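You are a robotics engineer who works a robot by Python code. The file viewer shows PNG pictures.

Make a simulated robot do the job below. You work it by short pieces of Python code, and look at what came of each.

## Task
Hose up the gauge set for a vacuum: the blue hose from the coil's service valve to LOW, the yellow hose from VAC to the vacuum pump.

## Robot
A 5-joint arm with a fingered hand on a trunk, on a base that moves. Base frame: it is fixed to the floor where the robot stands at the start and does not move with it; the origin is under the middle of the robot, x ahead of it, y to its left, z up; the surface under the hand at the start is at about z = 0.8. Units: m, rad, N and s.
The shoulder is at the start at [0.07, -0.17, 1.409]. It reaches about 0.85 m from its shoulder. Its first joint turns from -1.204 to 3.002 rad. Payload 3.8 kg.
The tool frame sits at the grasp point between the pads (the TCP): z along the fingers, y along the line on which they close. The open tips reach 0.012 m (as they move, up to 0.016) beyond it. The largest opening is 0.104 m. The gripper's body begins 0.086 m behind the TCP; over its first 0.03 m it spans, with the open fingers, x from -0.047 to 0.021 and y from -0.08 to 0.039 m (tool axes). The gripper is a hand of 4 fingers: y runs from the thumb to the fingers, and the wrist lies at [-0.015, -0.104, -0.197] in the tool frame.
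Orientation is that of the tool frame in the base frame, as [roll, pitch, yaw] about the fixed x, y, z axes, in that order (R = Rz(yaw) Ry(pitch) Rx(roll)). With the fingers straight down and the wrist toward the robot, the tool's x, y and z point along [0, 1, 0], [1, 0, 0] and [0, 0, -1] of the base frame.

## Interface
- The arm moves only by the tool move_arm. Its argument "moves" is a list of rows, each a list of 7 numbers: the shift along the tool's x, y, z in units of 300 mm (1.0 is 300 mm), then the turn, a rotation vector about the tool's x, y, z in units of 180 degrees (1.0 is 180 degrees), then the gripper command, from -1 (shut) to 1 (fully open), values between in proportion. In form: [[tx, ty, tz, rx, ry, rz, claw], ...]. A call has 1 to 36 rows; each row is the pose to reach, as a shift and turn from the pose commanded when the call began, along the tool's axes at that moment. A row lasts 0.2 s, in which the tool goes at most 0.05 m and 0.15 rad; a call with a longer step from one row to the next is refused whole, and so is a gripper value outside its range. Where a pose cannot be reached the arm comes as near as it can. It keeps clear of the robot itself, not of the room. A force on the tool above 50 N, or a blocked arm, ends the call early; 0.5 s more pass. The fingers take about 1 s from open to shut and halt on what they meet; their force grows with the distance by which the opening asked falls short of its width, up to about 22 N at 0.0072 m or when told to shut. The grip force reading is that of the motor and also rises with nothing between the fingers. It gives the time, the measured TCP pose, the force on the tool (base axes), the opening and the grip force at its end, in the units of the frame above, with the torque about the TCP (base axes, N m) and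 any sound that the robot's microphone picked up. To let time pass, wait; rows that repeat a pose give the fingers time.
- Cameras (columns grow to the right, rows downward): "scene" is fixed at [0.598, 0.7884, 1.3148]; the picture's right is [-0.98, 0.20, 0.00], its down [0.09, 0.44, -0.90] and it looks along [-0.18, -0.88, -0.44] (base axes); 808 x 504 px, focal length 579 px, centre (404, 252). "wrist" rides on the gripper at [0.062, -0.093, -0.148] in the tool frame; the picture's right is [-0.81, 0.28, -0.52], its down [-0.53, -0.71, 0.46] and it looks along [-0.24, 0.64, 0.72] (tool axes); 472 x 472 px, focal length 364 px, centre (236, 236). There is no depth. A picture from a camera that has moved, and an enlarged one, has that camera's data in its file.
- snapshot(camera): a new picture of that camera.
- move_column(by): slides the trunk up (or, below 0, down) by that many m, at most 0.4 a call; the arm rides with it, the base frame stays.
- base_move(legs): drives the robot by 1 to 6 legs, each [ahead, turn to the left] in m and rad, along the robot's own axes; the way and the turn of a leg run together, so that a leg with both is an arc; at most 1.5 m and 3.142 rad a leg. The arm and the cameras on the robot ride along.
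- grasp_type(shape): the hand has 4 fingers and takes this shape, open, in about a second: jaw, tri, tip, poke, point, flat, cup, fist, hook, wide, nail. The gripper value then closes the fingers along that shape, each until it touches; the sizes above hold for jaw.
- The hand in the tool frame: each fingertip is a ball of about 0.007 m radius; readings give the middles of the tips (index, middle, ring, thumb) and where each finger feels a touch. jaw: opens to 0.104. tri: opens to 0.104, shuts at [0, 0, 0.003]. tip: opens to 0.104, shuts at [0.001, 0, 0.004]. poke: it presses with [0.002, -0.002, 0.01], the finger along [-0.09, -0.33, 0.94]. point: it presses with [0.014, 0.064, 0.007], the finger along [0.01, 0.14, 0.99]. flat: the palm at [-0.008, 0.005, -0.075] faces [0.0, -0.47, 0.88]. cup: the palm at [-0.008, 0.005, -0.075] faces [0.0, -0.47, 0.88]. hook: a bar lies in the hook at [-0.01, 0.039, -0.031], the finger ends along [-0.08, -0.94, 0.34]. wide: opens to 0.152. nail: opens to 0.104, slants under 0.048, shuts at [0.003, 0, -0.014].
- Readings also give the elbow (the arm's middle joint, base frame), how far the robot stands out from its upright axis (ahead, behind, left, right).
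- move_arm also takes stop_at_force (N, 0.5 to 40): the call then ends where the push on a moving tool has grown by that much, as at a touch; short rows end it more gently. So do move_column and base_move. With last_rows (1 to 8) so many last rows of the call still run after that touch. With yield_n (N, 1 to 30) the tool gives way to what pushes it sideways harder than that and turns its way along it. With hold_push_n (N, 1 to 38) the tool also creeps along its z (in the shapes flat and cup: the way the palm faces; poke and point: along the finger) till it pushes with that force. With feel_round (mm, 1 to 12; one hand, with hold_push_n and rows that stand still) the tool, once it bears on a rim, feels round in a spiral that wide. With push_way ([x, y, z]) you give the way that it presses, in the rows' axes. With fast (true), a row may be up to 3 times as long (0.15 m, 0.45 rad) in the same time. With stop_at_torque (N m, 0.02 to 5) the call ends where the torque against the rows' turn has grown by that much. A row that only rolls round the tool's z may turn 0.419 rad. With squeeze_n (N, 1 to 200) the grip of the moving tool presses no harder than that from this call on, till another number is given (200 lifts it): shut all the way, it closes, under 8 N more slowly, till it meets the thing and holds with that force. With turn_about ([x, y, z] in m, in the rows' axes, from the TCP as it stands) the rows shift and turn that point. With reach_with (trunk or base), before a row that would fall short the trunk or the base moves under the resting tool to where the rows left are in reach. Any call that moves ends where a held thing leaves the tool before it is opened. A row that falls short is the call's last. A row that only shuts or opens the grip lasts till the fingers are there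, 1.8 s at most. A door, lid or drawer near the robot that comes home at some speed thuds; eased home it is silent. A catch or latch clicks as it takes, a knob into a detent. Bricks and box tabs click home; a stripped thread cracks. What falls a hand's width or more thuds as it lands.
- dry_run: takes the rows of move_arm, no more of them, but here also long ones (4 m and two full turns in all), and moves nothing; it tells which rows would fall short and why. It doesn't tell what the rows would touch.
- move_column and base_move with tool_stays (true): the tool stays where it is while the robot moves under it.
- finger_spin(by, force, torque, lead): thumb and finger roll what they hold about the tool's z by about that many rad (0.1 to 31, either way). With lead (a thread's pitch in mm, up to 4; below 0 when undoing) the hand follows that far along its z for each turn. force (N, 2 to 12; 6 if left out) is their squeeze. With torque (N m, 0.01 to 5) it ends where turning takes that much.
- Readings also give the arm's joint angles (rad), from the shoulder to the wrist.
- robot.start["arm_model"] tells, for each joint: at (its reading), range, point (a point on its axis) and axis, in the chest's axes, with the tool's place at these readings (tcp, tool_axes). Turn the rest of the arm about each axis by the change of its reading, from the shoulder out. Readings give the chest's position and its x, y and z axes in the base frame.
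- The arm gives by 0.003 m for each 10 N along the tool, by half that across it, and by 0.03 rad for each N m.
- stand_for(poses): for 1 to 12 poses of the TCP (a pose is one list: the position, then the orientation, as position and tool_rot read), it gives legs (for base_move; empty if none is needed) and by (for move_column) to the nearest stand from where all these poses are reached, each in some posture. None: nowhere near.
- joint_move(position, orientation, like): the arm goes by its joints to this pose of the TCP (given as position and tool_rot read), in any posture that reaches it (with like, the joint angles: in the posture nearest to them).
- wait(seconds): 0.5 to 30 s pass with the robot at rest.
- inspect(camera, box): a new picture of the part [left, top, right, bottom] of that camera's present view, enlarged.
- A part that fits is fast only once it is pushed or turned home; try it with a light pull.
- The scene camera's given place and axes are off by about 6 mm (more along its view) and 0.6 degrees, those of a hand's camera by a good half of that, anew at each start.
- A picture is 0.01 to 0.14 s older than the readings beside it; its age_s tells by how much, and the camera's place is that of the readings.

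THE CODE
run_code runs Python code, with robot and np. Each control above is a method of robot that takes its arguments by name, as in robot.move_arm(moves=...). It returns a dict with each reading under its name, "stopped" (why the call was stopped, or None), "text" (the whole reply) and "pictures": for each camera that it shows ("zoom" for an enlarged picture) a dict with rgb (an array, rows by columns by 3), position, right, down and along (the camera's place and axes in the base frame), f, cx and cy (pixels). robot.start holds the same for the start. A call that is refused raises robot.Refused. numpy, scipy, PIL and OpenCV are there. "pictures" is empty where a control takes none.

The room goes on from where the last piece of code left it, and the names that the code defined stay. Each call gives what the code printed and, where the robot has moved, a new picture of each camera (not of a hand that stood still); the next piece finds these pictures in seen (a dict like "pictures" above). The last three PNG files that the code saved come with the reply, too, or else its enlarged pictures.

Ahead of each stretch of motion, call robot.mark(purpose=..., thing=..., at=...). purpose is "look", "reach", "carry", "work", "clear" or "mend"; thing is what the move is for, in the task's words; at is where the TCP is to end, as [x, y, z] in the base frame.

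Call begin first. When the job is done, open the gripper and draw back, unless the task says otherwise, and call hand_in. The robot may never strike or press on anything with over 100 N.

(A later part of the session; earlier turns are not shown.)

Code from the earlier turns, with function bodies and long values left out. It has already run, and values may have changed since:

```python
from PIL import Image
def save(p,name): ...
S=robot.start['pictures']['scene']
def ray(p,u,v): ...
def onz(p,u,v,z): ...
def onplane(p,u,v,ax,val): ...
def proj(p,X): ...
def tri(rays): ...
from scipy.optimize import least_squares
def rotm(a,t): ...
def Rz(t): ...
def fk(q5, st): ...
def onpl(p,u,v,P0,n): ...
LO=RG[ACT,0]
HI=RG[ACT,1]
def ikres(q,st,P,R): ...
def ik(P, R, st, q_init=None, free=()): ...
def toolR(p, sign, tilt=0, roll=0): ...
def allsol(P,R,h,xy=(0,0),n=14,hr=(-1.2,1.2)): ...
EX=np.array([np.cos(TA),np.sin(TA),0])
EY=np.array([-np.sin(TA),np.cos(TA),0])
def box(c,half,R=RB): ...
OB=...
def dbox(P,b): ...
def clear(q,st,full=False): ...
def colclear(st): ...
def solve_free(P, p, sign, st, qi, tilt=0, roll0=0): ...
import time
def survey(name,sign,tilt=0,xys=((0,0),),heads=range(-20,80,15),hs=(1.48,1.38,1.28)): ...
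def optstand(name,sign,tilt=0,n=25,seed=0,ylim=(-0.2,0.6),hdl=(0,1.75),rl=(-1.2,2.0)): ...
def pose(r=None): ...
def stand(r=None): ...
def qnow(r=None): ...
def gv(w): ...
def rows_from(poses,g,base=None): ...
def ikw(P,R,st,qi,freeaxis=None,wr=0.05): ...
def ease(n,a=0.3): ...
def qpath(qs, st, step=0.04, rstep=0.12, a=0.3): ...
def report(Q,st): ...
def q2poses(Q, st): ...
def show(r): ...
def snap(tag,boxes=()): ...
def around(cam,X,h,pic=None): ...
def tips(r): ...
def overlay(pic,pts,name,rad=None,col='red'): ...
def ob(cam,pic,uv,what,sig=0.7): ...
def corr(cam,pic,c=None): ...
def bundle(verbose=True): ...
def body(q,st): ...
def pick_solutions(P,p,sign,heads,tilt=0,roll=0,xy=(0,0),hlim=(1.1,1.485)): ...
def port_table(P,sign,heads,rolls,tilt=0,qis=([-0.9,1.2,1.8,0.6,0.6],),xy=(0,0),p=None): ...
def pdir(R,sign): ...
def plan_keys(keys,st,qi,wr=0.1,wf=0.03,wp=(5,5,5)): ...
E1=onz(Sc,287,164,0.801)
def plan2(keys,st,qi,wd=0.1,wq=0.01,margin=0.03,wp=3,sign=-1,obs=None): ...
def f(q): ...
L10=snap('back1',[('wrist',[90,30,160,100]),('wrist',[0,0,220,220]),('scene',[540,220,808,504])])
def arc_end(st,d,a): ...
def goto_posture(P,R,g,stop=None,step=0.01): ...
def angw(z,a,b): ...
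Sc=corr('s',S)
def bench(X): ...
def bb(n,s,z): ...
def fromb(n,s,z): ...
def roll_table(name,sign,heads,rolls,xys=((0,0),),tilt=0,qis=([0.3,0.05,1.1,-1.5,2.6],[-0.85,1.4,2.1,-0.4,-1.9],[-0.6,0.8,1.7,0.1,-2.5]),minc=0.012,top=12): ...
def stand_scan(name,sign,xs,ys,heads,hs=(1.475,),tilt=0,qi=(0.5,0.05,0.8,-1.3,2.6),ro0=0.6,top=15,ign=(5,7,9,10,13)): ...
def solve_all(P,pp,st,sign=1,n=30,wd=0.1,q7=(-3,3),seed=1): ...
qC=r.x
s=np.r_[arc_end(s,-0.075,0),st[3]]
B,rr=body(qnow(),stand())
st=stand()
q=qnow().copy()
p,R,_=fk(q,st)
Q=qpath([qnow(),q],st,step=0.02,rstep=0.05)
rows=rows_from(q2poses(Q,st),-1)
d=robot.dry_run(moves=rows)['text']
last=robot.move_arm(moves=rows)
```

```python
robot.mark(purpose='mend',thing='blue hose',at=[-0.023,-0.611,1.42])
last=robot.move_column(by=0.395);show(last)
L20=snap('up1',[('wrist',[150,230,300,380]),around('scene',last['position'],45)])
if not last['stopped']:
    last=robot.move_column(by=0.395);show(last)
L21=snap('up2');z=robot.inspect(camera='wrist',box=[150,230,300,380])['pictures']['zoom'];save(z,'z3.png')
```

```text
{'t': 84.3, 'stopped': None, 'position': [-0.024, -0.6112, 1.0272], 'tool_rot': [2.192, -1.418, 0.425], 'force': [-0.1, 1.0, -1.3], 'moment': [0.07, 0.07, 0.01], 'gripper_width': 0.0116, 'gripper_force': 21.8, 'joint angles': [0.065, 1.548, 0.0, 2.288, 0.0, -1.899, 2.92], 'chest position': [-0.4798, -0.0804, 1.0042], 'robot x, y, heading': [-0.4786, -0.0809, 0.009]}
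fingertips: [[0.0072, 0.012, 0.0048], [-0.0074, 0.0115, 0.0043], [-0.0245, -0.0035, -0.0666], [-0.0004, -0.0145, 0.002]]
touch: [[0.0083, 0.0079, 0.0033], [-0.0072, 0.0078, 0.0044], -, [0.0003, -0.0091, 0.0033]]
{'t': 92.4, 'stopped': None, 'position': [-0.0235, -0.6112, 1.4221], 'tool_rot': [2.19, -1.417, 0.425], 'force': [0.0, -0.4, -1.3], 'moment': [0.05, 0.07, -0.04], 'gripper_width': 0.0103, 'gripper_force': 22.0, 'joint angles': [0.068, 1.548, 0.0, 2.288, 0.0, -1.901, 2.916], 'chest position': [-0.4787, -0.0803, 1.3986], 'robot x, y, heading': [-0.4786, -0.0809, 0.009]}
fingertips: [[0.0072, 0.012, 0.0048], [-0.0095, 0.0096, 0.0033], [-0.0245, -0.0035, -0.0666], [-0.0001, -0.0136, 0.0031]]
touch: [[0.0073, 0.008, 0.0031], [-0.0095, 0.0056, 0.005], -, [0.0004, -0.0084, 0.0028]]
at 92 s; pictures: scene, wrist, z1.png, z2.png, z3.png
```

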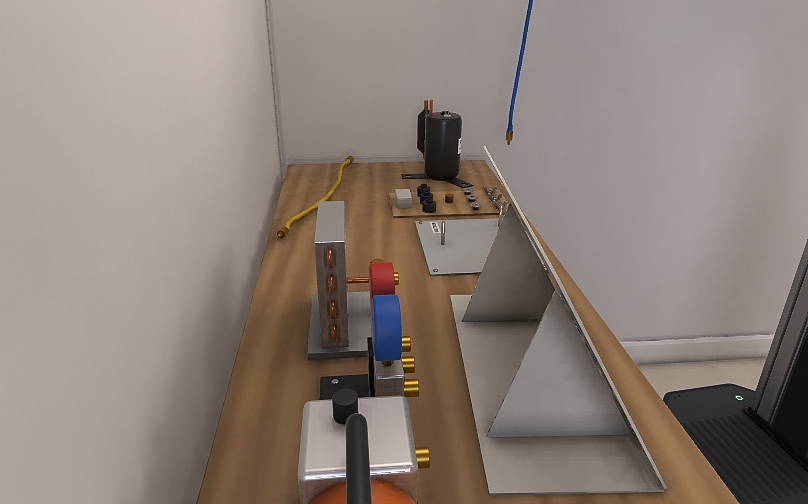

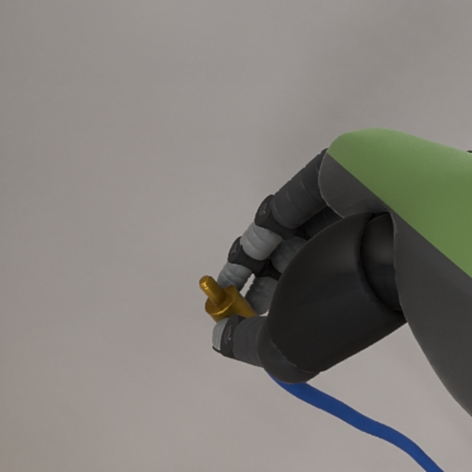

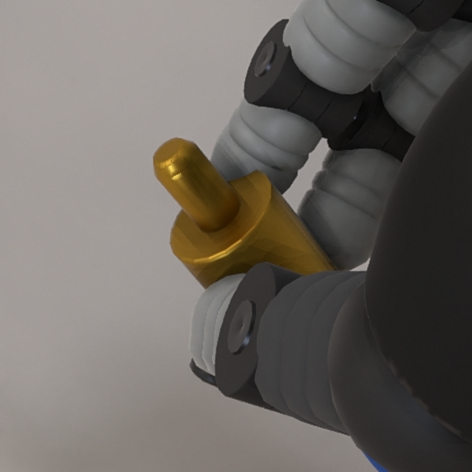

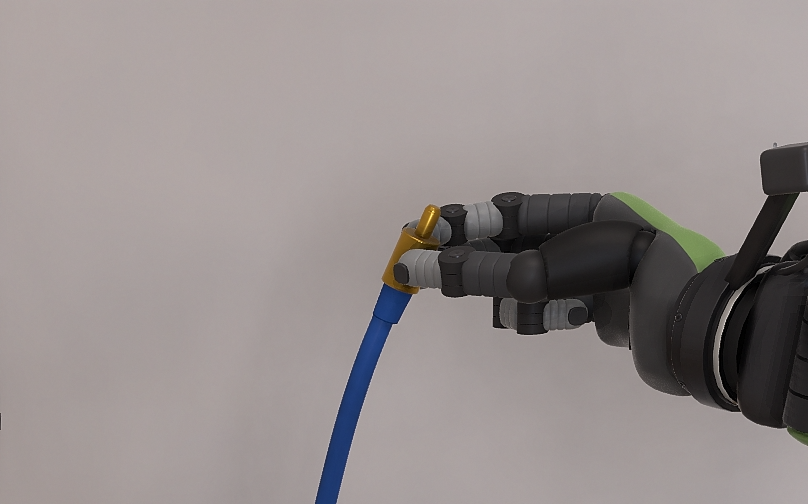

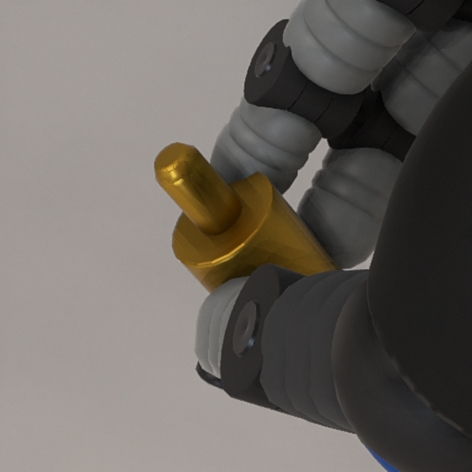

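```python
Sn=robot.snapshot(camera='scene')['pictures']['scene']
zz=robot.inspect(camera='scene',box=[380,0,600,230])['pictures']['zoom'];save(zz,'z1.png')
for z in (0.88,0.9,0.92): print(onz(Sc,508,145,z))
for n,uv in (('board',(391,217)),('board2',(389,193)),('comp',(442,180)),('foot1',(402,177)),('foot2',(472,187)),('y1',(283,233)),('y2',(316,207)),('y3',(337,184)),('y4',(343,166)),('y5',(349,160))): X=onz(Sc,*uv,0.806);print(n,X,bench(X))
```

```text
[ 0.0258 -0.6492  0.88  ]
[ 0.0523 -0.5827  0.9   ]
[ 0.0787 -0.5162  0.92  ]
board [ 0.3916 -0.3964  0.806 ] [ 0.4296 -0.3548  0.806 ]
board2 [ 0.3693 -0.5486  0.806 ] [ 0.4228 -0.5084  0.806 ]
comp [ 0.2156 -0.616   0.806 ] [ 0.2767 -0.5911  0.806 ]
foot1 [ 0.3141 -0.6614  0.806 ] [ 0.3793 -0.6262  0.806 ]
foot2 [ 0.1544 -0.5482  0.806 ] [ 0.209  -0.5298  0.806 ]
y1 [ 0.631  -0.3571  0.806 ] [ 0.6638 -0.2915  0.806 ]
y2 [ 0.5532 -0.4915  0.806 ] [ 0.6    -0.4331  0.806 ]
y3 [ 0.4898 -0.6414  0.806 ] [ 0.5521 -0.5887  0.806 ]
y4 [ 0.4589 -0.7887  0.806 ] [ 0.5362 -0.7383  0.806 ]
y5 [ 0.4359 -0.8415  0.806 ] [ 0.5187 -0.7932  0.806 ]
at 92 s; pictures: z1.png
```

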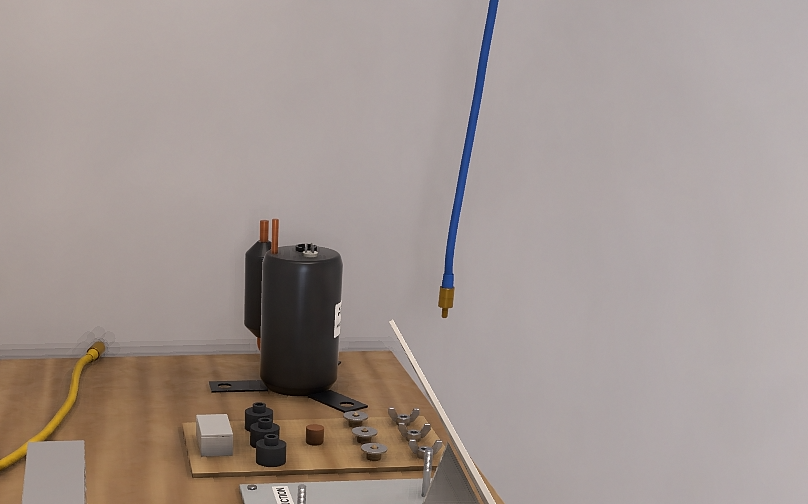

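```python
OB['comp']=box([0.215,-0.675,0.9],[0.055,0.06,0.1])
st=stand();hc=Rz(-st[2])@(np.array([0.04,-0.62,0])-[st[0],st[1],0])
legs=[[0.03,0.18],[0.35,-0.18]];s=st.copy()
for dd,aa in legs:
    for t in np.linspace(0,1,5)[1:]:
        e_=arc_end(s,dd*t,aa*t);H=Rz(e_[2])@hc+[e_[0],e_[1],0];print(e_,H[:2],bench(H)[:2],np.linalg.norm(H[:2]-[0.21,-0.66]).round(3))
    s=np.r_[e_,st[3]]
robot.mark(purpose='mend',thing='blue hose',at=[0.355,-0.58,1.42])
last=robot.base_move(legs=legs,stop_at_force=12);show(last)
L22=snap('in1',[('wrist',[150,230,300,380]),('scene',[260,0,500,240])])
```

```text
[-0.4712 -0.0801  0.055 ] [ 0.0712 -0.5959] [ 0.1311 -0.5856] 0.153
[-0.4637 -0.0795  0.1   ] [ 0.1014 -0.5704] [ 0.1585 -0.5572] 0.141
[-0.4563 -0.0786  0.145 ] [ 0.1303 -0.5435] [ 0.1846 -0.5276] 0.141
[-0.4489 -0.0773  0.19  ] [ 0.1581 -0.5154] [ 0.2093 -0.4968] 0.154
[-0.3626 -0.0627  0.145 ] [ 0.224  -0.5277] [ 0.2762 -0.5024] 0.133
[-0.2758 -0.052   0.1   ] [ 0.2893 -0.5429] [ 0.3427 -0.5109] 0.141
[-0.1886 -0.0453  0.055 ] [ 0.3539 -0.5611] [ 0.4088 -0.5225] 0.175
[-0.1011 -0.0424  0.01  ] [ 0.4176 -0.5821] [ 0.4743 -0.5369] 0.222
{'t': 98.7, 'stopped': 'stopped in leg 2: the held thing left the tool; the commanded pose is now the measured one', 'position': [0.1821, -0.5343, 1.4238], 'tool_rot': [2.18, -1.419, 0.55], 'force': [-1.0, 0.1, -0.4], 'moment': [-0.02, 0.02, -0.01], 'gripper_width': 0.0, 'gripper_force': 21.8, 'joint angles': [0.072, 1.548, 0.0, 2.29, 0.0, -1.901, 2.913], 'chest position': [-0.3297, -0.058, 1.3996], 'robot x, y, heading': [-0.329, -0.0576, 0.125]}
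fingertips: [[0.007, 0.0042, 0.0039], [-0.0091, 0.0025, 0.0029], [-0.0253, -0.0056, -0.0636], [-0.0007, -0.0019, 0.0024]]
heard: thud
stopped in leg 2: the held thing left the tool; the commanded pose is now the measured one
at 99 s; pictures: scene, wrist, z1.png, z2.png
```

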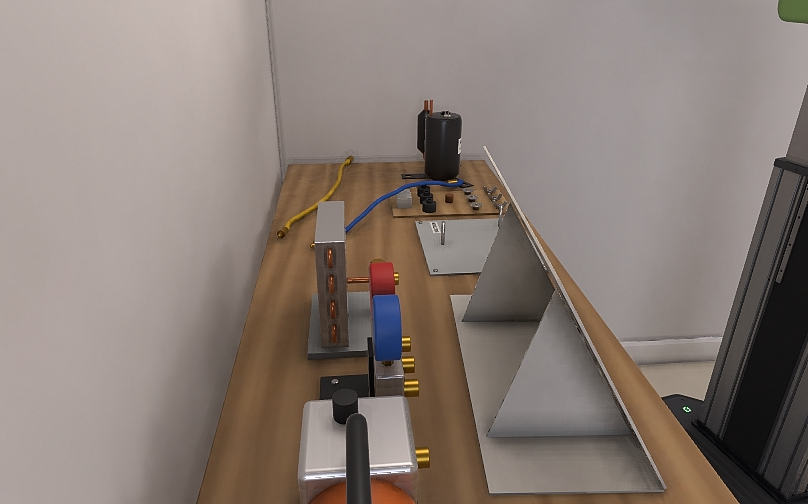

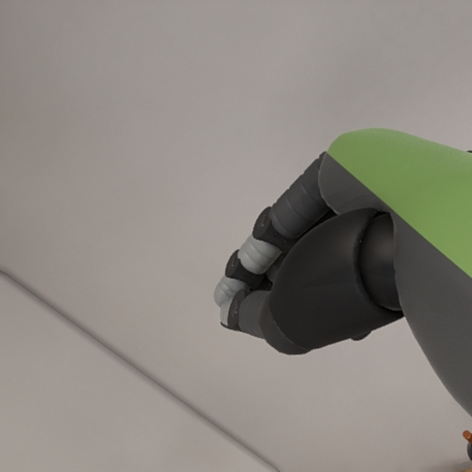

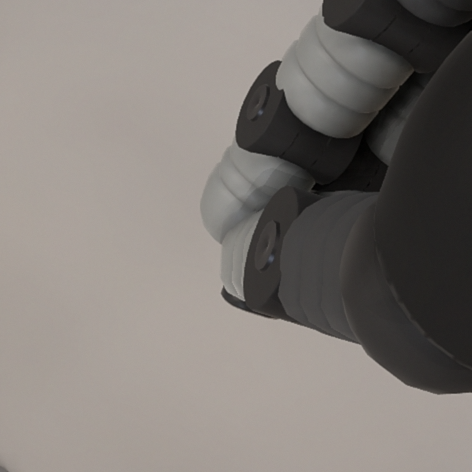

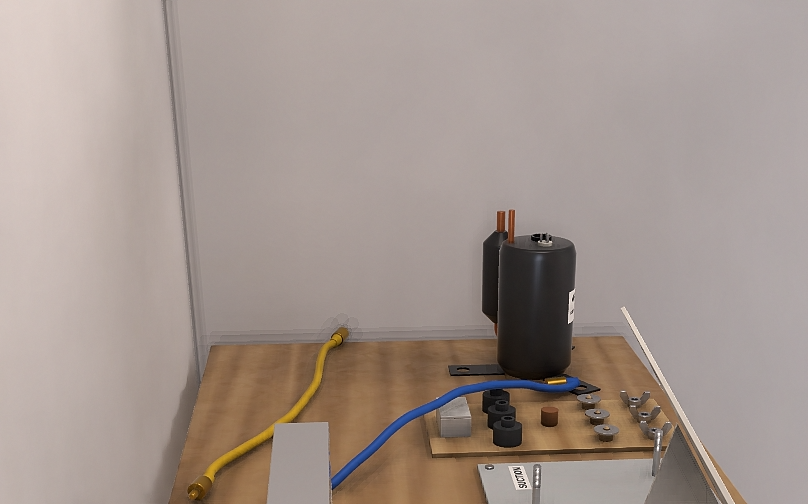

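```python
z=robot.inspect(camera='scene',box=[380,155,510,236])['pictures']['zoom'];save(z,'z1.png');ZB=z
Sn=robot.snapshot(camera='scene')['pictures']['scene']
a_=Image.fromarray(S['rgb'].astype(np.uint8)).crop((380,160,510,225)).resize((780,390),Image.LANCZOS);b_=Image.fromarray(Sn['rgb'].astype(np.uint8)).crop((380,160,510,225)).resize((780,390),Image.LANCZOS)
im=Image.new('RGB',(780,780));im.paste(a_,(0,0));im.paste(b_,(0,390));im.save('z2.png')
z=robot.inspect(camera='scene',box=[270,185,400,266])['pictures']['zoom'];save(z,'z3.png');ZA=z
```

```text
at 99 s; pictures: z1.png, z2.png, z3.png
```

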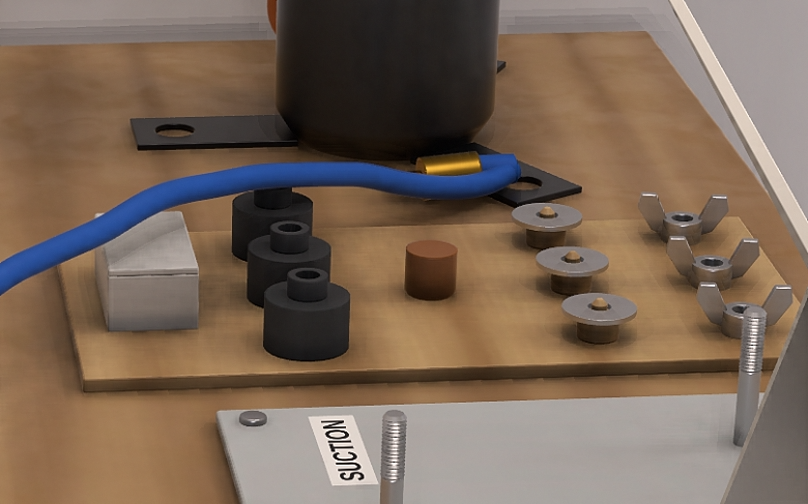

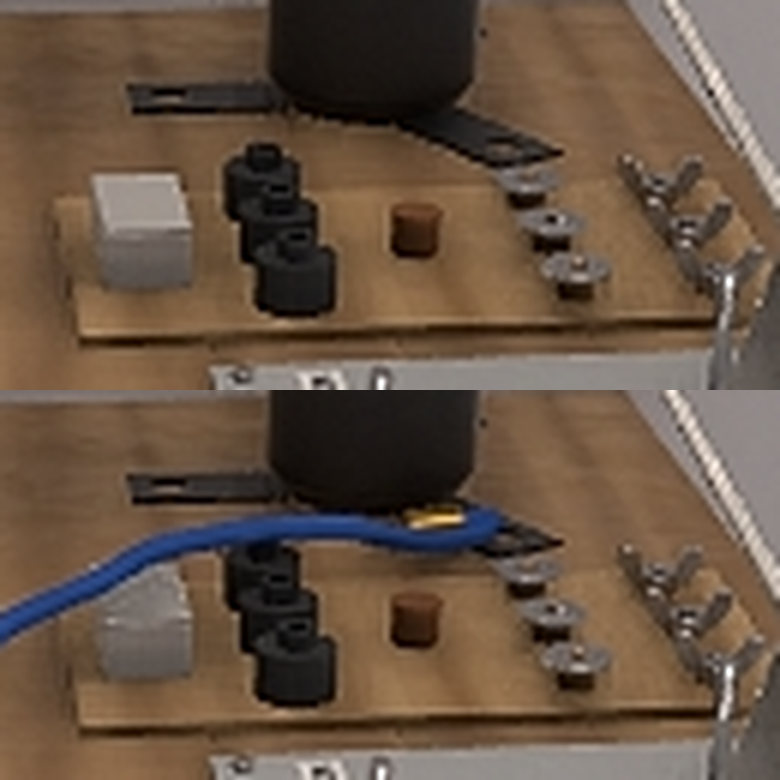

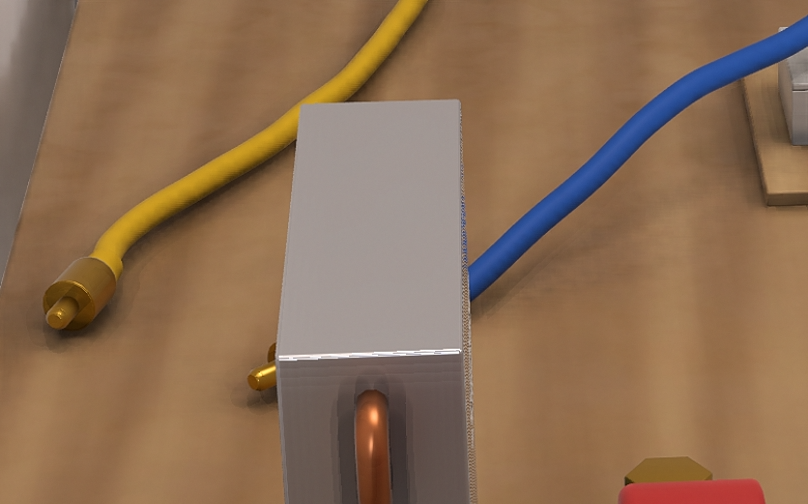

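```python
zb_=corr('s',ZB);za_=corr('s',ZA)
for n,uv,z in (('box far top',(140,213),0.829),('box near bottom',(153,329),0.805),('grom3 top',(273,190),0.836),('grom1 base',(306,345),0.805),('cork',(431,290),0.805),('washer3',(547,215),0.82),
  ('hose@box',(140,207),0.835),('hose@grom',(273,176),0.841),('hose2',(360,174),0.832),('hose3',(430,187),0.82),('hairpin',(512,170),0.812),('nutB',(450,164),0.813),('comp front',(385,152),0.808)):
    X=onz(zb_,*uv,z);print(n,X,bench(X))
for n,uv,z in (('A tip',(254,381),0.81),('A front',(280,370),0.81),('h',(475,281),0.807),('h2',(600,167),0.815),('h3',(700,83),0.828)): X=onz(za_,*uv,z);print(n,X,bench(X))
cc=np.array([0.205,-0.665,0]);
for uv in ((443,120),(443,112),(429,100)): print(onpl(Sc,*uv,cc+[0,0.048 if uv[1]==120 else -0.048,0],np.array([0,1.,0])))
w=corr('w',L10['w']);print('from wrist: box',onz(w,175,345,0.829),'groms',onz(w,169,388,0.83),onz(w,158,356,0.83),onz(w,146,325,0.83),'cork',onz(w,137,376,0.82))
```

```text
box far top [ 0.3432 -0.5067  0.829 ] [ 0.3927 -0.4695  0.829 ]
box near bottom [ 0.3503 -0.4463  0.805 ] [ 0.3936 -0.4086  0.805 ]
grom3 top [ 0.2912 -0.5028  0.836 ] [ 0.3405 -0.4708  0.836 ]
grom1 base [ 0.2977 -0.4191  0.805 ] [ 0.3385 -0.3869  0.805 ]
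cork [ 0.2373 -0.4638  0.805 ] [ 0.2829 -0.4374  0.805 ]
washer3 [ 0.1816 -0.4958  0.82  ] [ 0.2308 -0.4749  0.82  ]
hose@box [ 0.3451 -0.4972  0.835 ] [ 0.3936 -0.4598  0.835 ]
hose@grom [ 0.2908 -0.5049  0.841 ] [ 0.3403 -0.4729  0.841 ]
hose2 [ 0.2506 -0.5248  0.832 ] [ 0.3023 -0.4968  0.832 ]
hose3 [ 0.2182 -0.5367  0.82  ] [ 0.2713 -0.5119  0.82  ]
hairpin [ 0.1733 -0.5714  0.812 ] [ 0.2301 -0.5509  0.812 ]
nutB [ 0.1972 -0.5811  0.813 ] [ 0.2549 -0.5582  0.813 ]
comp front [ 0.216  -0.6151  0.808 ] [ 0.2771 -0.5901  0.808 ]
A tip [ 0.5769 -0.2714  0.81  ] [ 0.6014 -0.2117  0.81  ]
A front [ 0.5682 -0.278   0.81  ] [ 0.5934 -0.2192  0.81  ]
h [ 0.498  -0.3422  0.807 ] [ 0.53   -0.2902  0.807 ]
h2 [ 0.444  -0.4161  0.815 ] [ 0.4838 -0.3692  0.815 ]
h3 [ 0.3999 -0.4589  0.828 ] [ 0.4442 -0.4162  0.828 ]
[ 0.217  -0.617   0.9644]
[ 0.1916 -0.713   0.9621]
[ 0.2306 -0.713   0.9954]
from wrist: box [ 0.3339 -0.4712  0.829 ] groms [ 0.2749 -0.5087  0.83  ] [ 0.2817 -0.4607  0.83  ] [ 0.2855 -0.4126  0.83  ] cork [ 0.2367 -0.4622  0.82  ]
at 99 s; pictures: none, as the robot has not moved
```

```python
OB['comp']=box([0.205,-0.665,0.883],[0.047,0.049,0.083]);OB['accum']=box([0.24,-0.725,0.9],[0.025,0.025,0.097])
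OB['parts']=bb((0.322,0.41),(-0.485,-0.37),(0.8,0.837));OB['parts2']=bb((0.14,0.297),(-0.485,-0.38),(0.8,0.824))
H=np.array([0.243,-0.528,0.831]);hd_=np.array([0.92,0.39,0.25]);hd_/=np.linalg.norm(hd_)
def search_grasp(P,pdir_,xy,heads,signs=(1,-1),n=10,wt=(0.03,0.06,0.04),margin=0.035,hl=(1.15,1.48),skip=('table','parts','parts2'),seed=0):
    rg=np.random.default_rng(seed);out=[]
    for hd in heads:
      for sg in signs:
        for i in range(n):
            lo=np.r_[LO+0.12,hl[0],-0.6,-0.45,-0.6];hi=np.r_[HI-0.12,hl[1],0.6,0.45,0.6];lo[2]=0.5
            def f(x):
                s=(xy[0],xy[1],np.radians(hd),x[5]);R=toolR(Rz(x[8])@pdir_,sg,x[6],x[7])
                B,rr=body(x[:5],s);d=np.concatenate([dbox(B,b)-rr for k,b in OB.items() if k not in skip])
                return np.r_[10*ikres(x[:5],s,P,R),np.maximum(margin-d,0)*2,np.array(wt)*x[6:]]
            x0=rg.uniform(lo,hi);x0[6:]=0;x0[0]=rg.uniform(-1,0.8)
            r=least_squares(f,x0,bounds=(lo,hi),max_nfev=40)
            if np.linalg.norm(r.fun[:6])<0.01 and not any(o[1]==hd and np.abs(r.x-o[3]).max()<0.1 for o in out): out.append((r.cost,hd,sg,r.x))
    out.sort(key=lambda o:o[0])
    for c,hd,sg,x in out[:10]: print(round(c*1e3,3),hd,sg,x[:5].round(2),'h',x[5].round(3),'tilt,roll,yaw',np.degrees(x[6:]).round(0),clear(x[:5],(xy[0],xy[1],np.radians(hd),x[5]),True))
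    return out
t=time.time();o=search_grasp(H,hd_,(-0.1,-0.03),(-15,7,25,42),n=7);print(time.time()-t)
```

```text
0.001 -15 1 [-0.09  0.48  1.54 -0.92  1.15] h 1.382 tilt,roll,yaw [-2. -1.  0.] {'comp': (0.035, 10), 'table': (0.05, 12), 'parts': (0.046, 12), 'parts2': (0.027, 12)}
0.001 7 1 [-0.59  0.87  1.57 -0.79  1.93] h 1.392 tilt,roll,yaw [-2. -1.  0.] {'comp': (0.035, 10), 'table': (0.05, 12), 'parts': (0.046, 12), 'parts2': (0.027, 12)}
0.002 7 1 [-0.51  0.78  1.45 -0.73  1.81] h 1.422 tilt,roll,yaw [-3.  0.  1.] {'comp': (0.035, 10), 'table': (0.051, 12), 'parts': (0.046, 12), 'parts2': (0.028, 12)}
0.003 -15 1 [-0.05  0.43  1.32 -0.72  1.09] h 1.432 tilt,roll,yaw [-1.  0.  2.] {'comp': (0.034, 10), 'table': (0.05, 12), 'parts': (0.047, 12), 'parts2': (0.027, 12)}
0.005 7 1 [-0.4   0.69  1.26 -0.61  1.67] h 1.462 tilt,roll,yaw [-4.  2.  2.] {'comp': (0.034, 10), 'table': (0.051, 12), 'parts': (0.046, 12), 'parts2': (0.028, 12)}
0.007 25 1 [-1.03  1.04  1.55 -0.74  2.53] h 1.392 tilt,roll,yaw [-6.  1. -2.] {'comp': (0.035, 10), 'table': (0.051, 12), 'parts': (0.043, 12), 'parts2': (0.028, 12)}
0.008 25 1 [-0.88  0.9   1.41 -0.68  2.34] h 1.426 tilt,roll,yaw [-7.  1. -1.] {'comp': (0.035, 10), 'table': (0.052, 12), 'parts': (0.043, 12), 'parts2': (0.029, 12)}
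0.01 25 1 [-0.77  0.82  1.28 -0.62  2.21] h 1.453 tilt,roll,yaw [-8.  2. -1.] {'comp': (0.035, 10), 'table': (0.052, 12), 'parts': (0.043, 12), 'parts2': (0.029, 12)}
0.012 7 1 [-0.56  0.86  1.62 -0.95  1.87] h 1.384 tilt,roll,yaw [-7. -3. -1.] {'comp': (0.037, 10), 'table': (0.049, 12), 'parts': (0.043, 12), 'parts2': (0.026, 12)}
0.02 42 1 [-0.92  0.72  1.08 -0.5   2.49] h 1.469 tilt,roll,yaw [-10.   2.  -3.] {'comp': (0.035, 10), 'table': (0.052, 12), 'parts': (0.041, 12), 'parts2': (0.029, 12)}
28.651591539382935
at 99 s; pictures: none, as the robot has not moved
```

```python
robot.mark(purpose='mend',thing='blue hose',at=[float(v) for v in H])
last=robot.base_move(legs=[[0.245,0]]);show(last)
st=stand();print(st,colclear(st))
RH=toolR(hd_,1,np.radians(-2),0)
q,s,e=ik(H,RH,st,np.array([-0.59,0.87,1.57,-0.79,1.93]),free=(3,));print(q,s,e)
qhov=plan_keys([(H+np.array([0,0.008,0.085]),RH,None)],st,q,wr=0.1)[-1]
qmid=(qnow()+qhov)/2
Q=qpath([qnow(),qhov],st,step=0.045,rstep=0.14);report(Q,st)
```

```text
{'t': 100.7, 'stopped': None, 'position': [0.4264, -0.5028, 1.4244], 'tool_rot': [2.171, -1.42, 0.56], 'force': [-0.1, -0.4, 0.1], 'moment': [-0.01, 0.01, 0.04], 'gripper_width': 0.0, 'gripper_force': 22.1, 'joint angles': [0.072, 1.548, 0.0, 2.29, 0.0, -1.901, 2.913], 'chest position': [-0.0863, -0.0281, 1.399], 'robot x, y, heading': [-0.0855, -0.0295, 0.121]}
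fingertips: [[0.007, 0.0042, 0.0039], [-0.0091, 0.0025, 0.0029], [-0.0247, -0.0041, -0.0661], [-0.0007, -0.0019, 0.0024]]
[-0.0863 -0.0281  0.1245  1.399 ] 0.2222518225553354
[-0.6577  0.9038  1.6051 -0.7803  2.0005] [-0.0863 -0.0281  0.1245  1.3885] 3.926302603077571e-09
[-1.01  1.35  1.88 -0.89  2.55] [ 0.243 -0.52   0.916] x [0.89 0.39 0.22] z [ 0.21  0.08 -0.98] {'comp': (0.042, 10)}
17 rows; end [ 0.243 -0.52   0.916] [-1.01  1.35  1.88 -0.89  2.55] {'comp': (0.042, 10)}
at 101 s; pictures: scene, wrist
```

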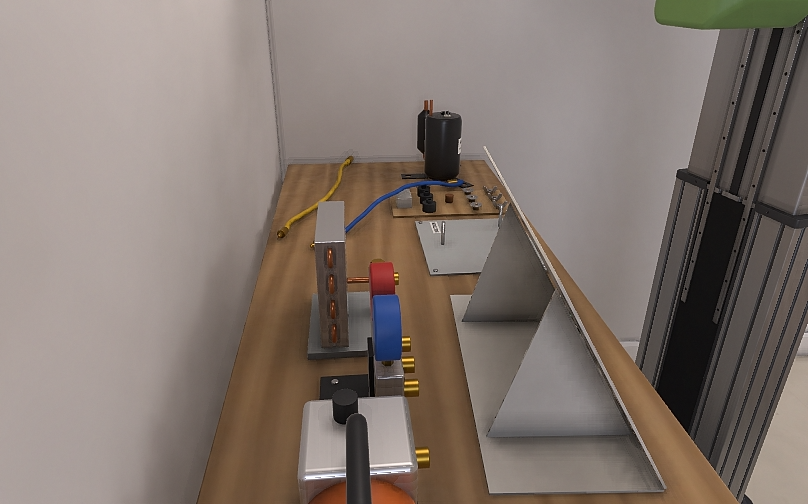

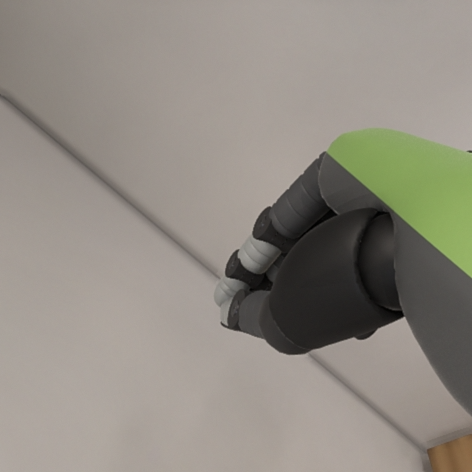

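```python
qH=q
qhov=plan_keys([(H+np.array([0,0.006,0.08]),RH,None)],st,qH,wr=0.012)[-1]
Q=qpath([qnow(),qhov],st,step=0.045,rstep=0.14);report(Q,st)
rows=rows_from(q2poses(Q,st),np.linspace(-1,gv(0.032),len(Q)));d=robot.dry_run(moves=rows)['text'];print(d)
assert 'every row is in reach' in d and min(clear(q,st) for q in Q)>0.025
last=robot.move_arm(moves=rows);show(last)
L23=snap('hovH',[('wrist',[40,230,282,472]),('scene',[380,120,530,230])])
```

```text
[-0.92  1.24  1.87 -0.94  2.4 ] [ 0.243 -0.522  0.911] x [0.9  0.39 0.2 ] z [ 0.2   0.04 -0.98] {'comp': (0.042, 10)}
17 rows; end [ 0.243 -0.522  0.911] [-0.92  1.24  1.87 -0.94  2.4 ] {'comp': (0.042, 10)}
every row is in reach
fingertips at the last pose, as now bent (base frame): [[0.253, -0.524, 0.908], [0.237, -0.527, 0.905], [0.207, -0.531, 0.97], [0.244, -0.52, 0.908]]
{'t': 105.1, 'stopped': None, 'position': [0.2441, -0.5234, 0.9099], 'tool_rot': [3.1, -0.205, 0.406], 'force': [0.1, -0.2, -0.3], 'moment': [-0.02, -0.01, 0.0], 'gripper_width': 0.0318, 'gripper_force': 0.0, 'joint angles': [-0.93, 1.244, 0.0, 1.864, 0.0, -0.935, 2.409], 'chest position': [-0.0848, -0.0277, 1.3991], 'robot x, y, heading': [-0.0855, -0.0295, 0.123]}
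fingertips: [[0.0088, 0.0227, 0.0042], [-0.0093, 0.0228, 0.0035], [-0.0244, -0.0069, -0.0548], [0.0001, -0.0238, 0.0026]]
joints allow a turn about the tool's z of: [0.0, 0.0]
at 105 s; pictures: scene, wrist, z1.png, z2.png
```

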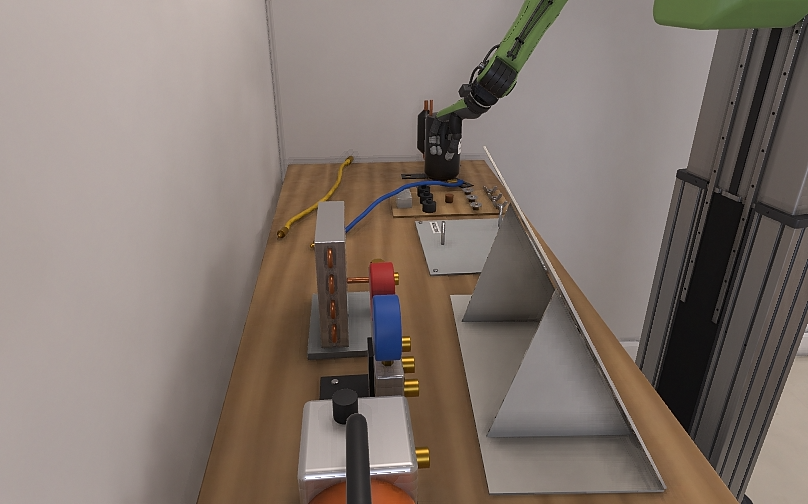

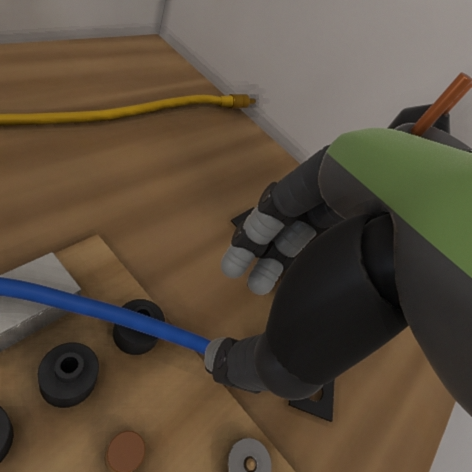

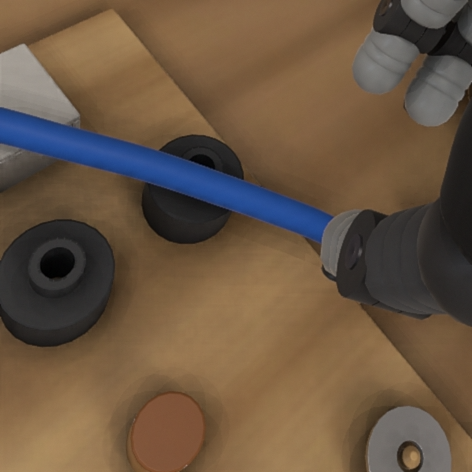

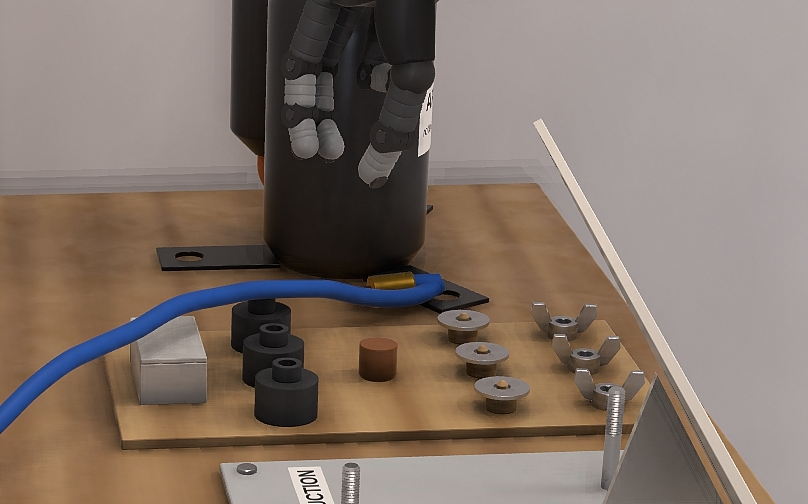

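```python
from scipy.interpolate import interp1d
def curve3d(wp,wpts,sp,spts,zr=(0.8,0.9)):
    spts=np.array(spts,float);t=np.linspace(0,1,400);cs=interp1d(np.linspace(0,1,len(spts)),spts,axis=0,kind='quadratic')(t);out=[]
    for uv in wpts:
        zs=np.linspace(*zr,300);X=[onz(wp,*uv,z) for z in zs];dd=[np.linalg.norm(cs-proj(sp,x),axis=1).min() for x in X];i=int(np.argmin(dd));out.append(X[i]);print(X[i],round(dd[i],1))
    return np.array(out)
C3=curve3d(corr('w',L23['z'][0]),[(10,128),(100,152),(200,181),(270,207),(320,227)],corr('s',L23['z'][1]),[(90,345),(130,330),(170,310),(200,299),(260,290),(320,289),(350,294),(380,297),(420,295)])
print(tri([ray(corr('w',L23['z'][0]),203,162),ray(corr('s',L23['z'][1]),262,296)]),tri([ray(corr('w',L23['z'][0]),57,263),ray(corr('s',L23['z'][1]),274,328)]))
overlay(corr('s',L23['z'][1]),tips(last),'z1.png',0.007)
```

```text
[ 0.3307 -0.4828  0.8462] 0.2
[ 0.3096 -0.4976  0.8428] 0.6
[ 0.2839 -0.5157  0.8371] 0.2
[ 0.2629 -0.5287  0.8314] 0.2
[ 0.2465 -0.5389  0.8261] 0.2
(array([ 0.2878, -0.5224,  0.8319]), [0.0015353674507862574, 0.00153536745078614]) (array([ 0.2928, -0.4707,  0.8325]), [0.0007713927446515174, 0.0007713927446514928])
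at 105 s; pictures: z1.png
```

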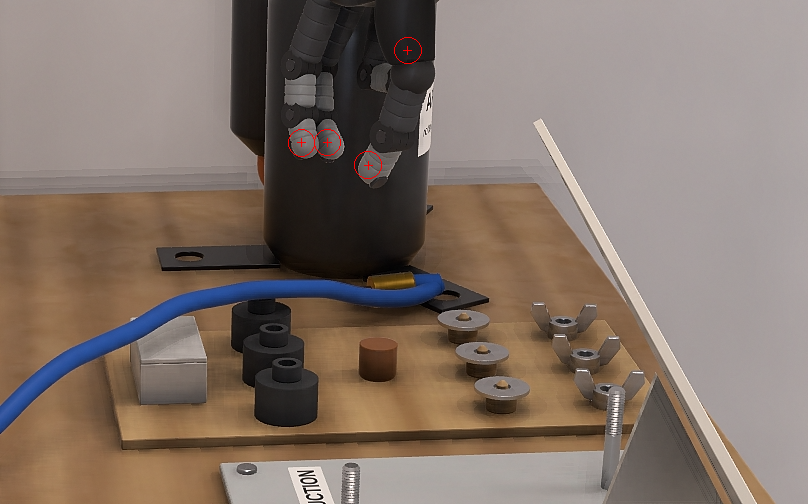

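```python
st=stand();off=pose()[0]-fk(qnow(),st)[0]
hd_=np.array([0.85,0.5,0.15]);RH=toolR(hd_,1,0,0);Hg=np.array([0.243,-0.541,0.8205])
qs=plan_keys([(Hg-off+[0,0.004,0.04],RH,None),(Hg-off,RH,None)],st,qnow(),wr=0.05)
Q=qpath(qs,st,step=0.02,rstep=0.08);report(Q,st)
rows=rows_from(q2poses(Q,st),gv(0.028));d=robot.dry_run(moves=rows)['text'];print(d)
assert 'every row is in reach' in d and min(clear(q,st) for q in Q)>0.01
last=robot.move_arm(moves=rows);show(last)
L24=snap('atH',[('wrist',[130,200,330,400]),('scene',[395,150,495,215])])
```

```text
[-0.75  1.02  1.64 -0.72  2.  ] [ 0.2425 -0.5379  0.8612] x [0.85 0.51 0.16] z [ 0.15  0.06 -0.99] {'comp': (0.027, 10), 'parts2': (0.057, 12)}
[-0.61  0.87  1.48 -0.65  1.81] [ 0.2425 -0.5419  0.8212] x [0.85 0.5  0.15] z [ 0.14  0.07 -0.99] {'comp': (0.023, 10), 'table': (0.04, 12), 'parts': (0.044, 12), 'parts2': (0.018, 12)}
6 rows; end [ 0.2425 -0.5419  0.8212] [-0.61  0.87  1.48 -0.65  1.81] {'comp': (0.023, 10), 'parts': (0.044, 12), 'parts2': (0.018, 12), 'table': (0.04, 12)}
every row is in reach
fingertips at the last pose, as now bent (base frame): [[0.263, -0.555, 0.818], [0.247, -0.564, 0.816], [0.21, -0.55, 0.871], [0.231, -0.519, 0.817]]
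{'t': 106.8, 'stopped': None, 'position': [0.2423, -0.5397, 0.8232], 'tool_rot': [3.127, -0.15, 0.536], 'force': [-0.2, -0.7, -0.9], 'moment': [0.01, 0.02, -0.05], 'gripper_width': 0.0273, 'gripper_force': 0.1, 'joint angles': [-0.616, 0.871, 0.0, 1.496, 0.0, -0.661, 1.813], 'chest position': [-0.0847, -0.0276, 1.3991], 'robot x, y, heading': [-0.0855, -0.0295, 0.123]}
fingertips: [[0.0085, 0.0202, 0.004], [-0.0085, 0.0207, 0.004], [-0.025, -0.0064, -0.0564], [-0.0002, -0.022, 0.0029]]
joints allow a turn about the tool's z of: [0.0, 0.0]
at 107 s; pictures: scene, wrist, z1.png, z2.png
```

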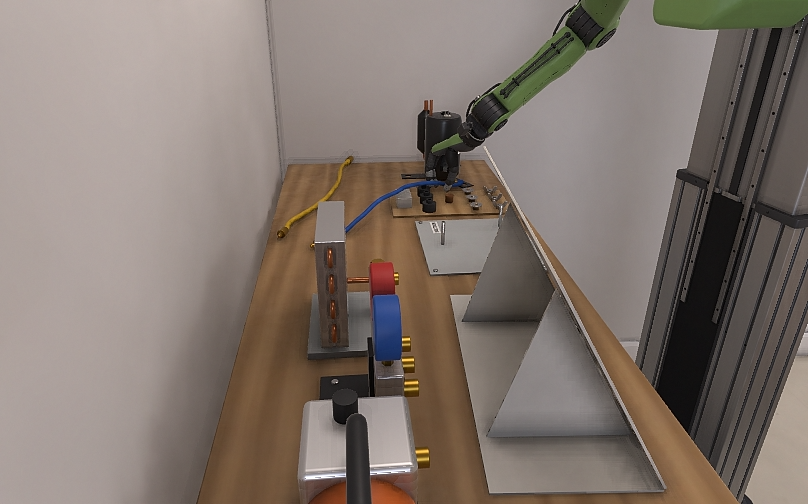

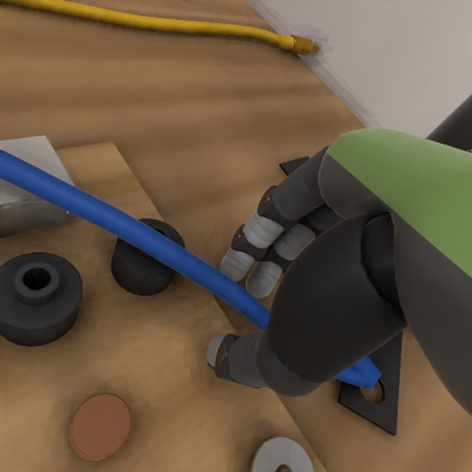

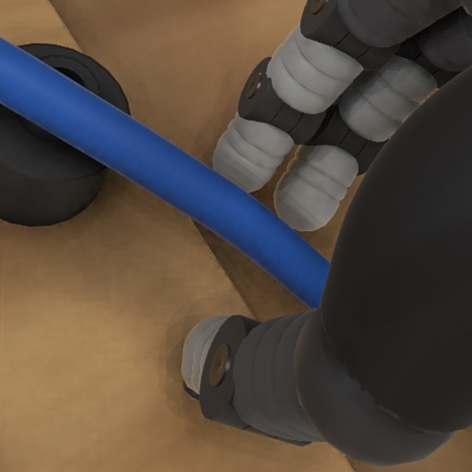

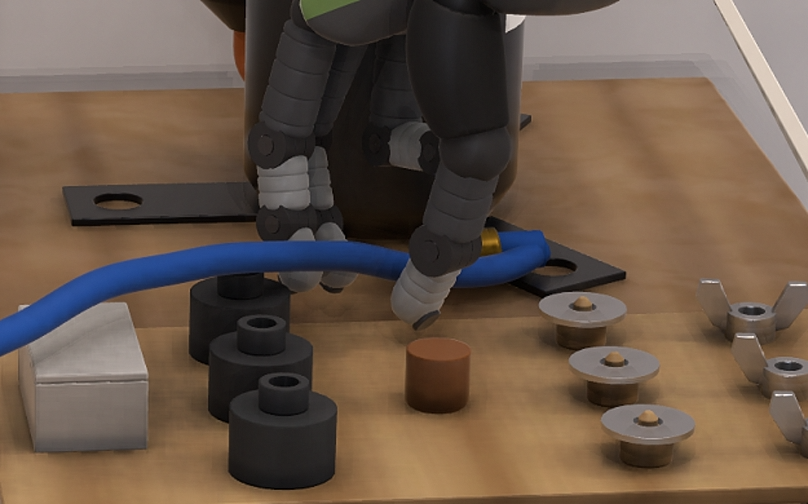

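```python
last=robot.move_arm(moves=[[0,0,0,0,0,0,-1],[0,0,0,0,0,0,-1]]);show(last)
st=stand()
qs=plan2([([0.247,-0.535,0.87],[0.85,0.5,0.1]),([0.265,-0.53,0.935],[0.82,0.55,-0.05])],st,qnow(),wd=0.05,wq=0.005,margin=0.02,sign=1,obs=('comp',))
Q=qpath(qs,st,step=0.018,rstep=0.06);report(Q,st)
rows=rows_from(q2poses(Q,st),-1);d=robot.dry_run(moves=rows)['text'];print(d)
assert 'every row is in reach' in d and min(clear(q,st) for q in Q)>0.01
last=robot.move_arm(moves=rows);show(last)
L25=snap('liftH',[('wrist',[130,200,330,400]),('scene',[340,110,520,230])])
```

```text
{'t': 108.5, 'stopped': None, 'position': [0.2434, -0.5398, 0.8234], 'tool_rot': [3.127, -0.153, 0.534], 'force': [0.6, 0.9, 0.6], 'moment': [-0.04, 0.06, -0.01], 'gripper_width': 0.0, 'gripper_force': 21.8, 'joint angles': [-0.62, 0.874, 0.0, 1.499, 0.0, -0.663, 1.82], 'chest position': [-0.0845, -0.0276, 1.3991], 'robot x, y, heading': [-0.0855, -0.0295, 0.123]}
mean force: [0.69, -0.26, 0.85]
fingertips: [[0.0097, 0.0033, 0.0036], [-0.0076, 0.0046, 0.0057], [-0.0252, -0.0064, -0.0583], [-0.0012, -0.0144, 0.0036]]
joints allow a turn about the tool's z of: [0.0, 0.0]
[-0.72  1.01  1.7  -0.85  1.95] [ 0.247 -0.535  0.87 ] p [0.86 0.51 0.1 ] z [ 0.12  0.   -0.99] {'comp': (0.033, 10)}
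[-0.78  1.18  1.91 -1.15  1.96] [ 0.265 -0.53   0.935] p [ 0.83  0.56 -0.05] z [ 0.06 -0.17 -0.98] {'comp': (0.052, 10)}
9 rows; end [ 0.265 -0.53   0.935] [-0.78  1.18  1.91 -1.15  1.96] {'comp': (0.026, 10), 'table': (0.049, 12), 'parts': (0.046, 12), 'parts2': (0.026, 12)}
every row is in reach
fingertips at the last pose, as now bent (base frame): [[0.274, -0.527, 0.927], [0.262, -0.54, 0.928], [0.237, -0.528, 0.992], [0.258, -0.521, 0.926]]
{'t': 111.7, 'stopped': None, 'position': [0.2664, -0.5332, 0.9312], 'tool_rot': [2.966, 0.052, 0.593], 'force': [-0.5, 0.5, -0.7], 'moment': [-0.04, 0.02, -0.01], 'gripper_width': 0.0, 'gripper_force': 21.9, 'joint angles': [-0.764, 1.169, 0.0, 1.895, 0.0, -1.138, 1.936], 'chest position': [-0.0846, -0.0279, 1.3991], 'robot x, y, heading': [-0.0855, -0.0295, 0.123]}
fingertips: [[0.0095, 0.0017, 0.004], [-0.0085, 0.0059, 0.0062], [-0.0249, -0.0036, -0.066], [-0.0014, -0.0131, 0.0028]]
joints allow a turn about the tool's z of: [0.0, 0.0]
at 113 s; pictures: scene, wrist, z1.png, z2.png
```

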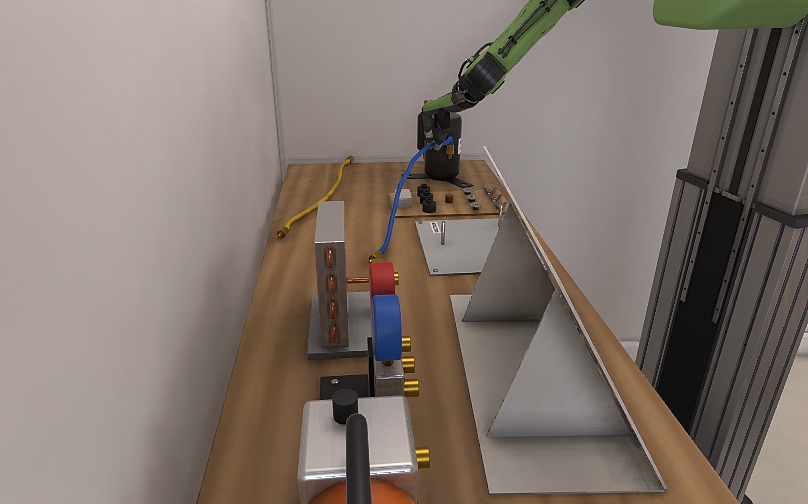

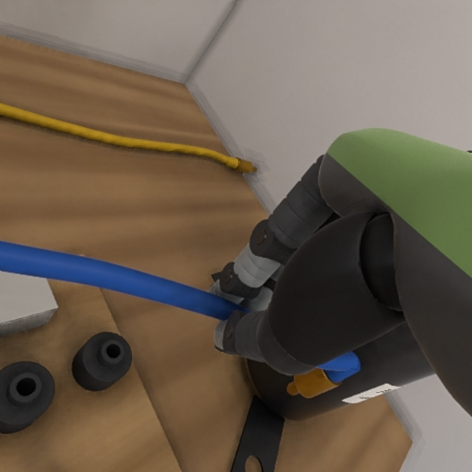

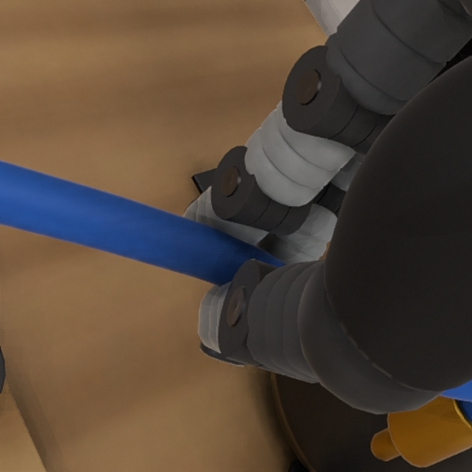

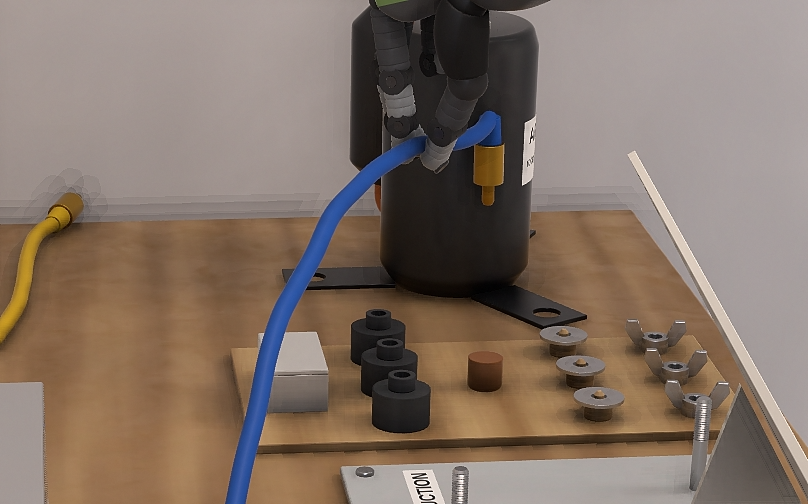

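```python
st=stand()
qs=plan2([([0.33,-0.53,0.94],[0.72,0.68,-0.1]),([0.39,-0.56,0.94],[0.45,0.89,-0.1]),([0.43,-0.595,0.935],[0.18,0.98,-0.05])],st,qnow(),wd=0.05,wq=0.005,margin=0.03,sign=1,obs=('comp',))
Q=qpath(qs,st,step=0.02,rstep=0.07);report(Q,st)
rows=rows_from(q2poses(Q,st),-1);d=robot.dry_run(moves=rows)['text'];print(d)
print(clear(Q[-1],np.r_[st[:3],st[3]-0.118],True),fk(Q[-1],st)[1])
```

```text
[-0.52  1.05  1.8  -1.06  1.56] [ 0.33 -0.53  0.94] p [ 0.72  0.69 -0.09] z [ 0.08 -0.21 -0.97] {}
[-0.43  1.06  1.54 -0.58  1.28] [ 0.39 -0.56  0.94] p [ 0.45  0.88 -0.1 ] z [ 0.2  -0.21 -0.96] {}
[-0.25  0.97  1.11  0.07  1.03] [ 0.43  -0.595  0.935] p [ 0.2   0.98 -0.06] z [ 0.44 -0.14 -0.89] {'comp': (0.057, 2)}
18 rows; end [ 0.43  -0.595  0.935] [-0.25  0.97  1.11  0.07  1.03] {'comp': (0.052, 13)}
every row is in reach
fingertips at the last pose, as now bent (base frame): [[0.434, -0.585, 0.931], [0.436, -0.602, 0.933], [0.393, -0.607, 0.993], [0.42, -0.592, 0.926]]
{'comp': (0.006, 0), 'table': (0.018, 12), 'parts': (0.047, 11)} [[ 0.1994  0.8765  0.4381]
 [ 0.9781 -0.1512 -0.1428]
 [-0.059   0.457  -0.8875]]
at 113 s; pictures: scene, wrist
```

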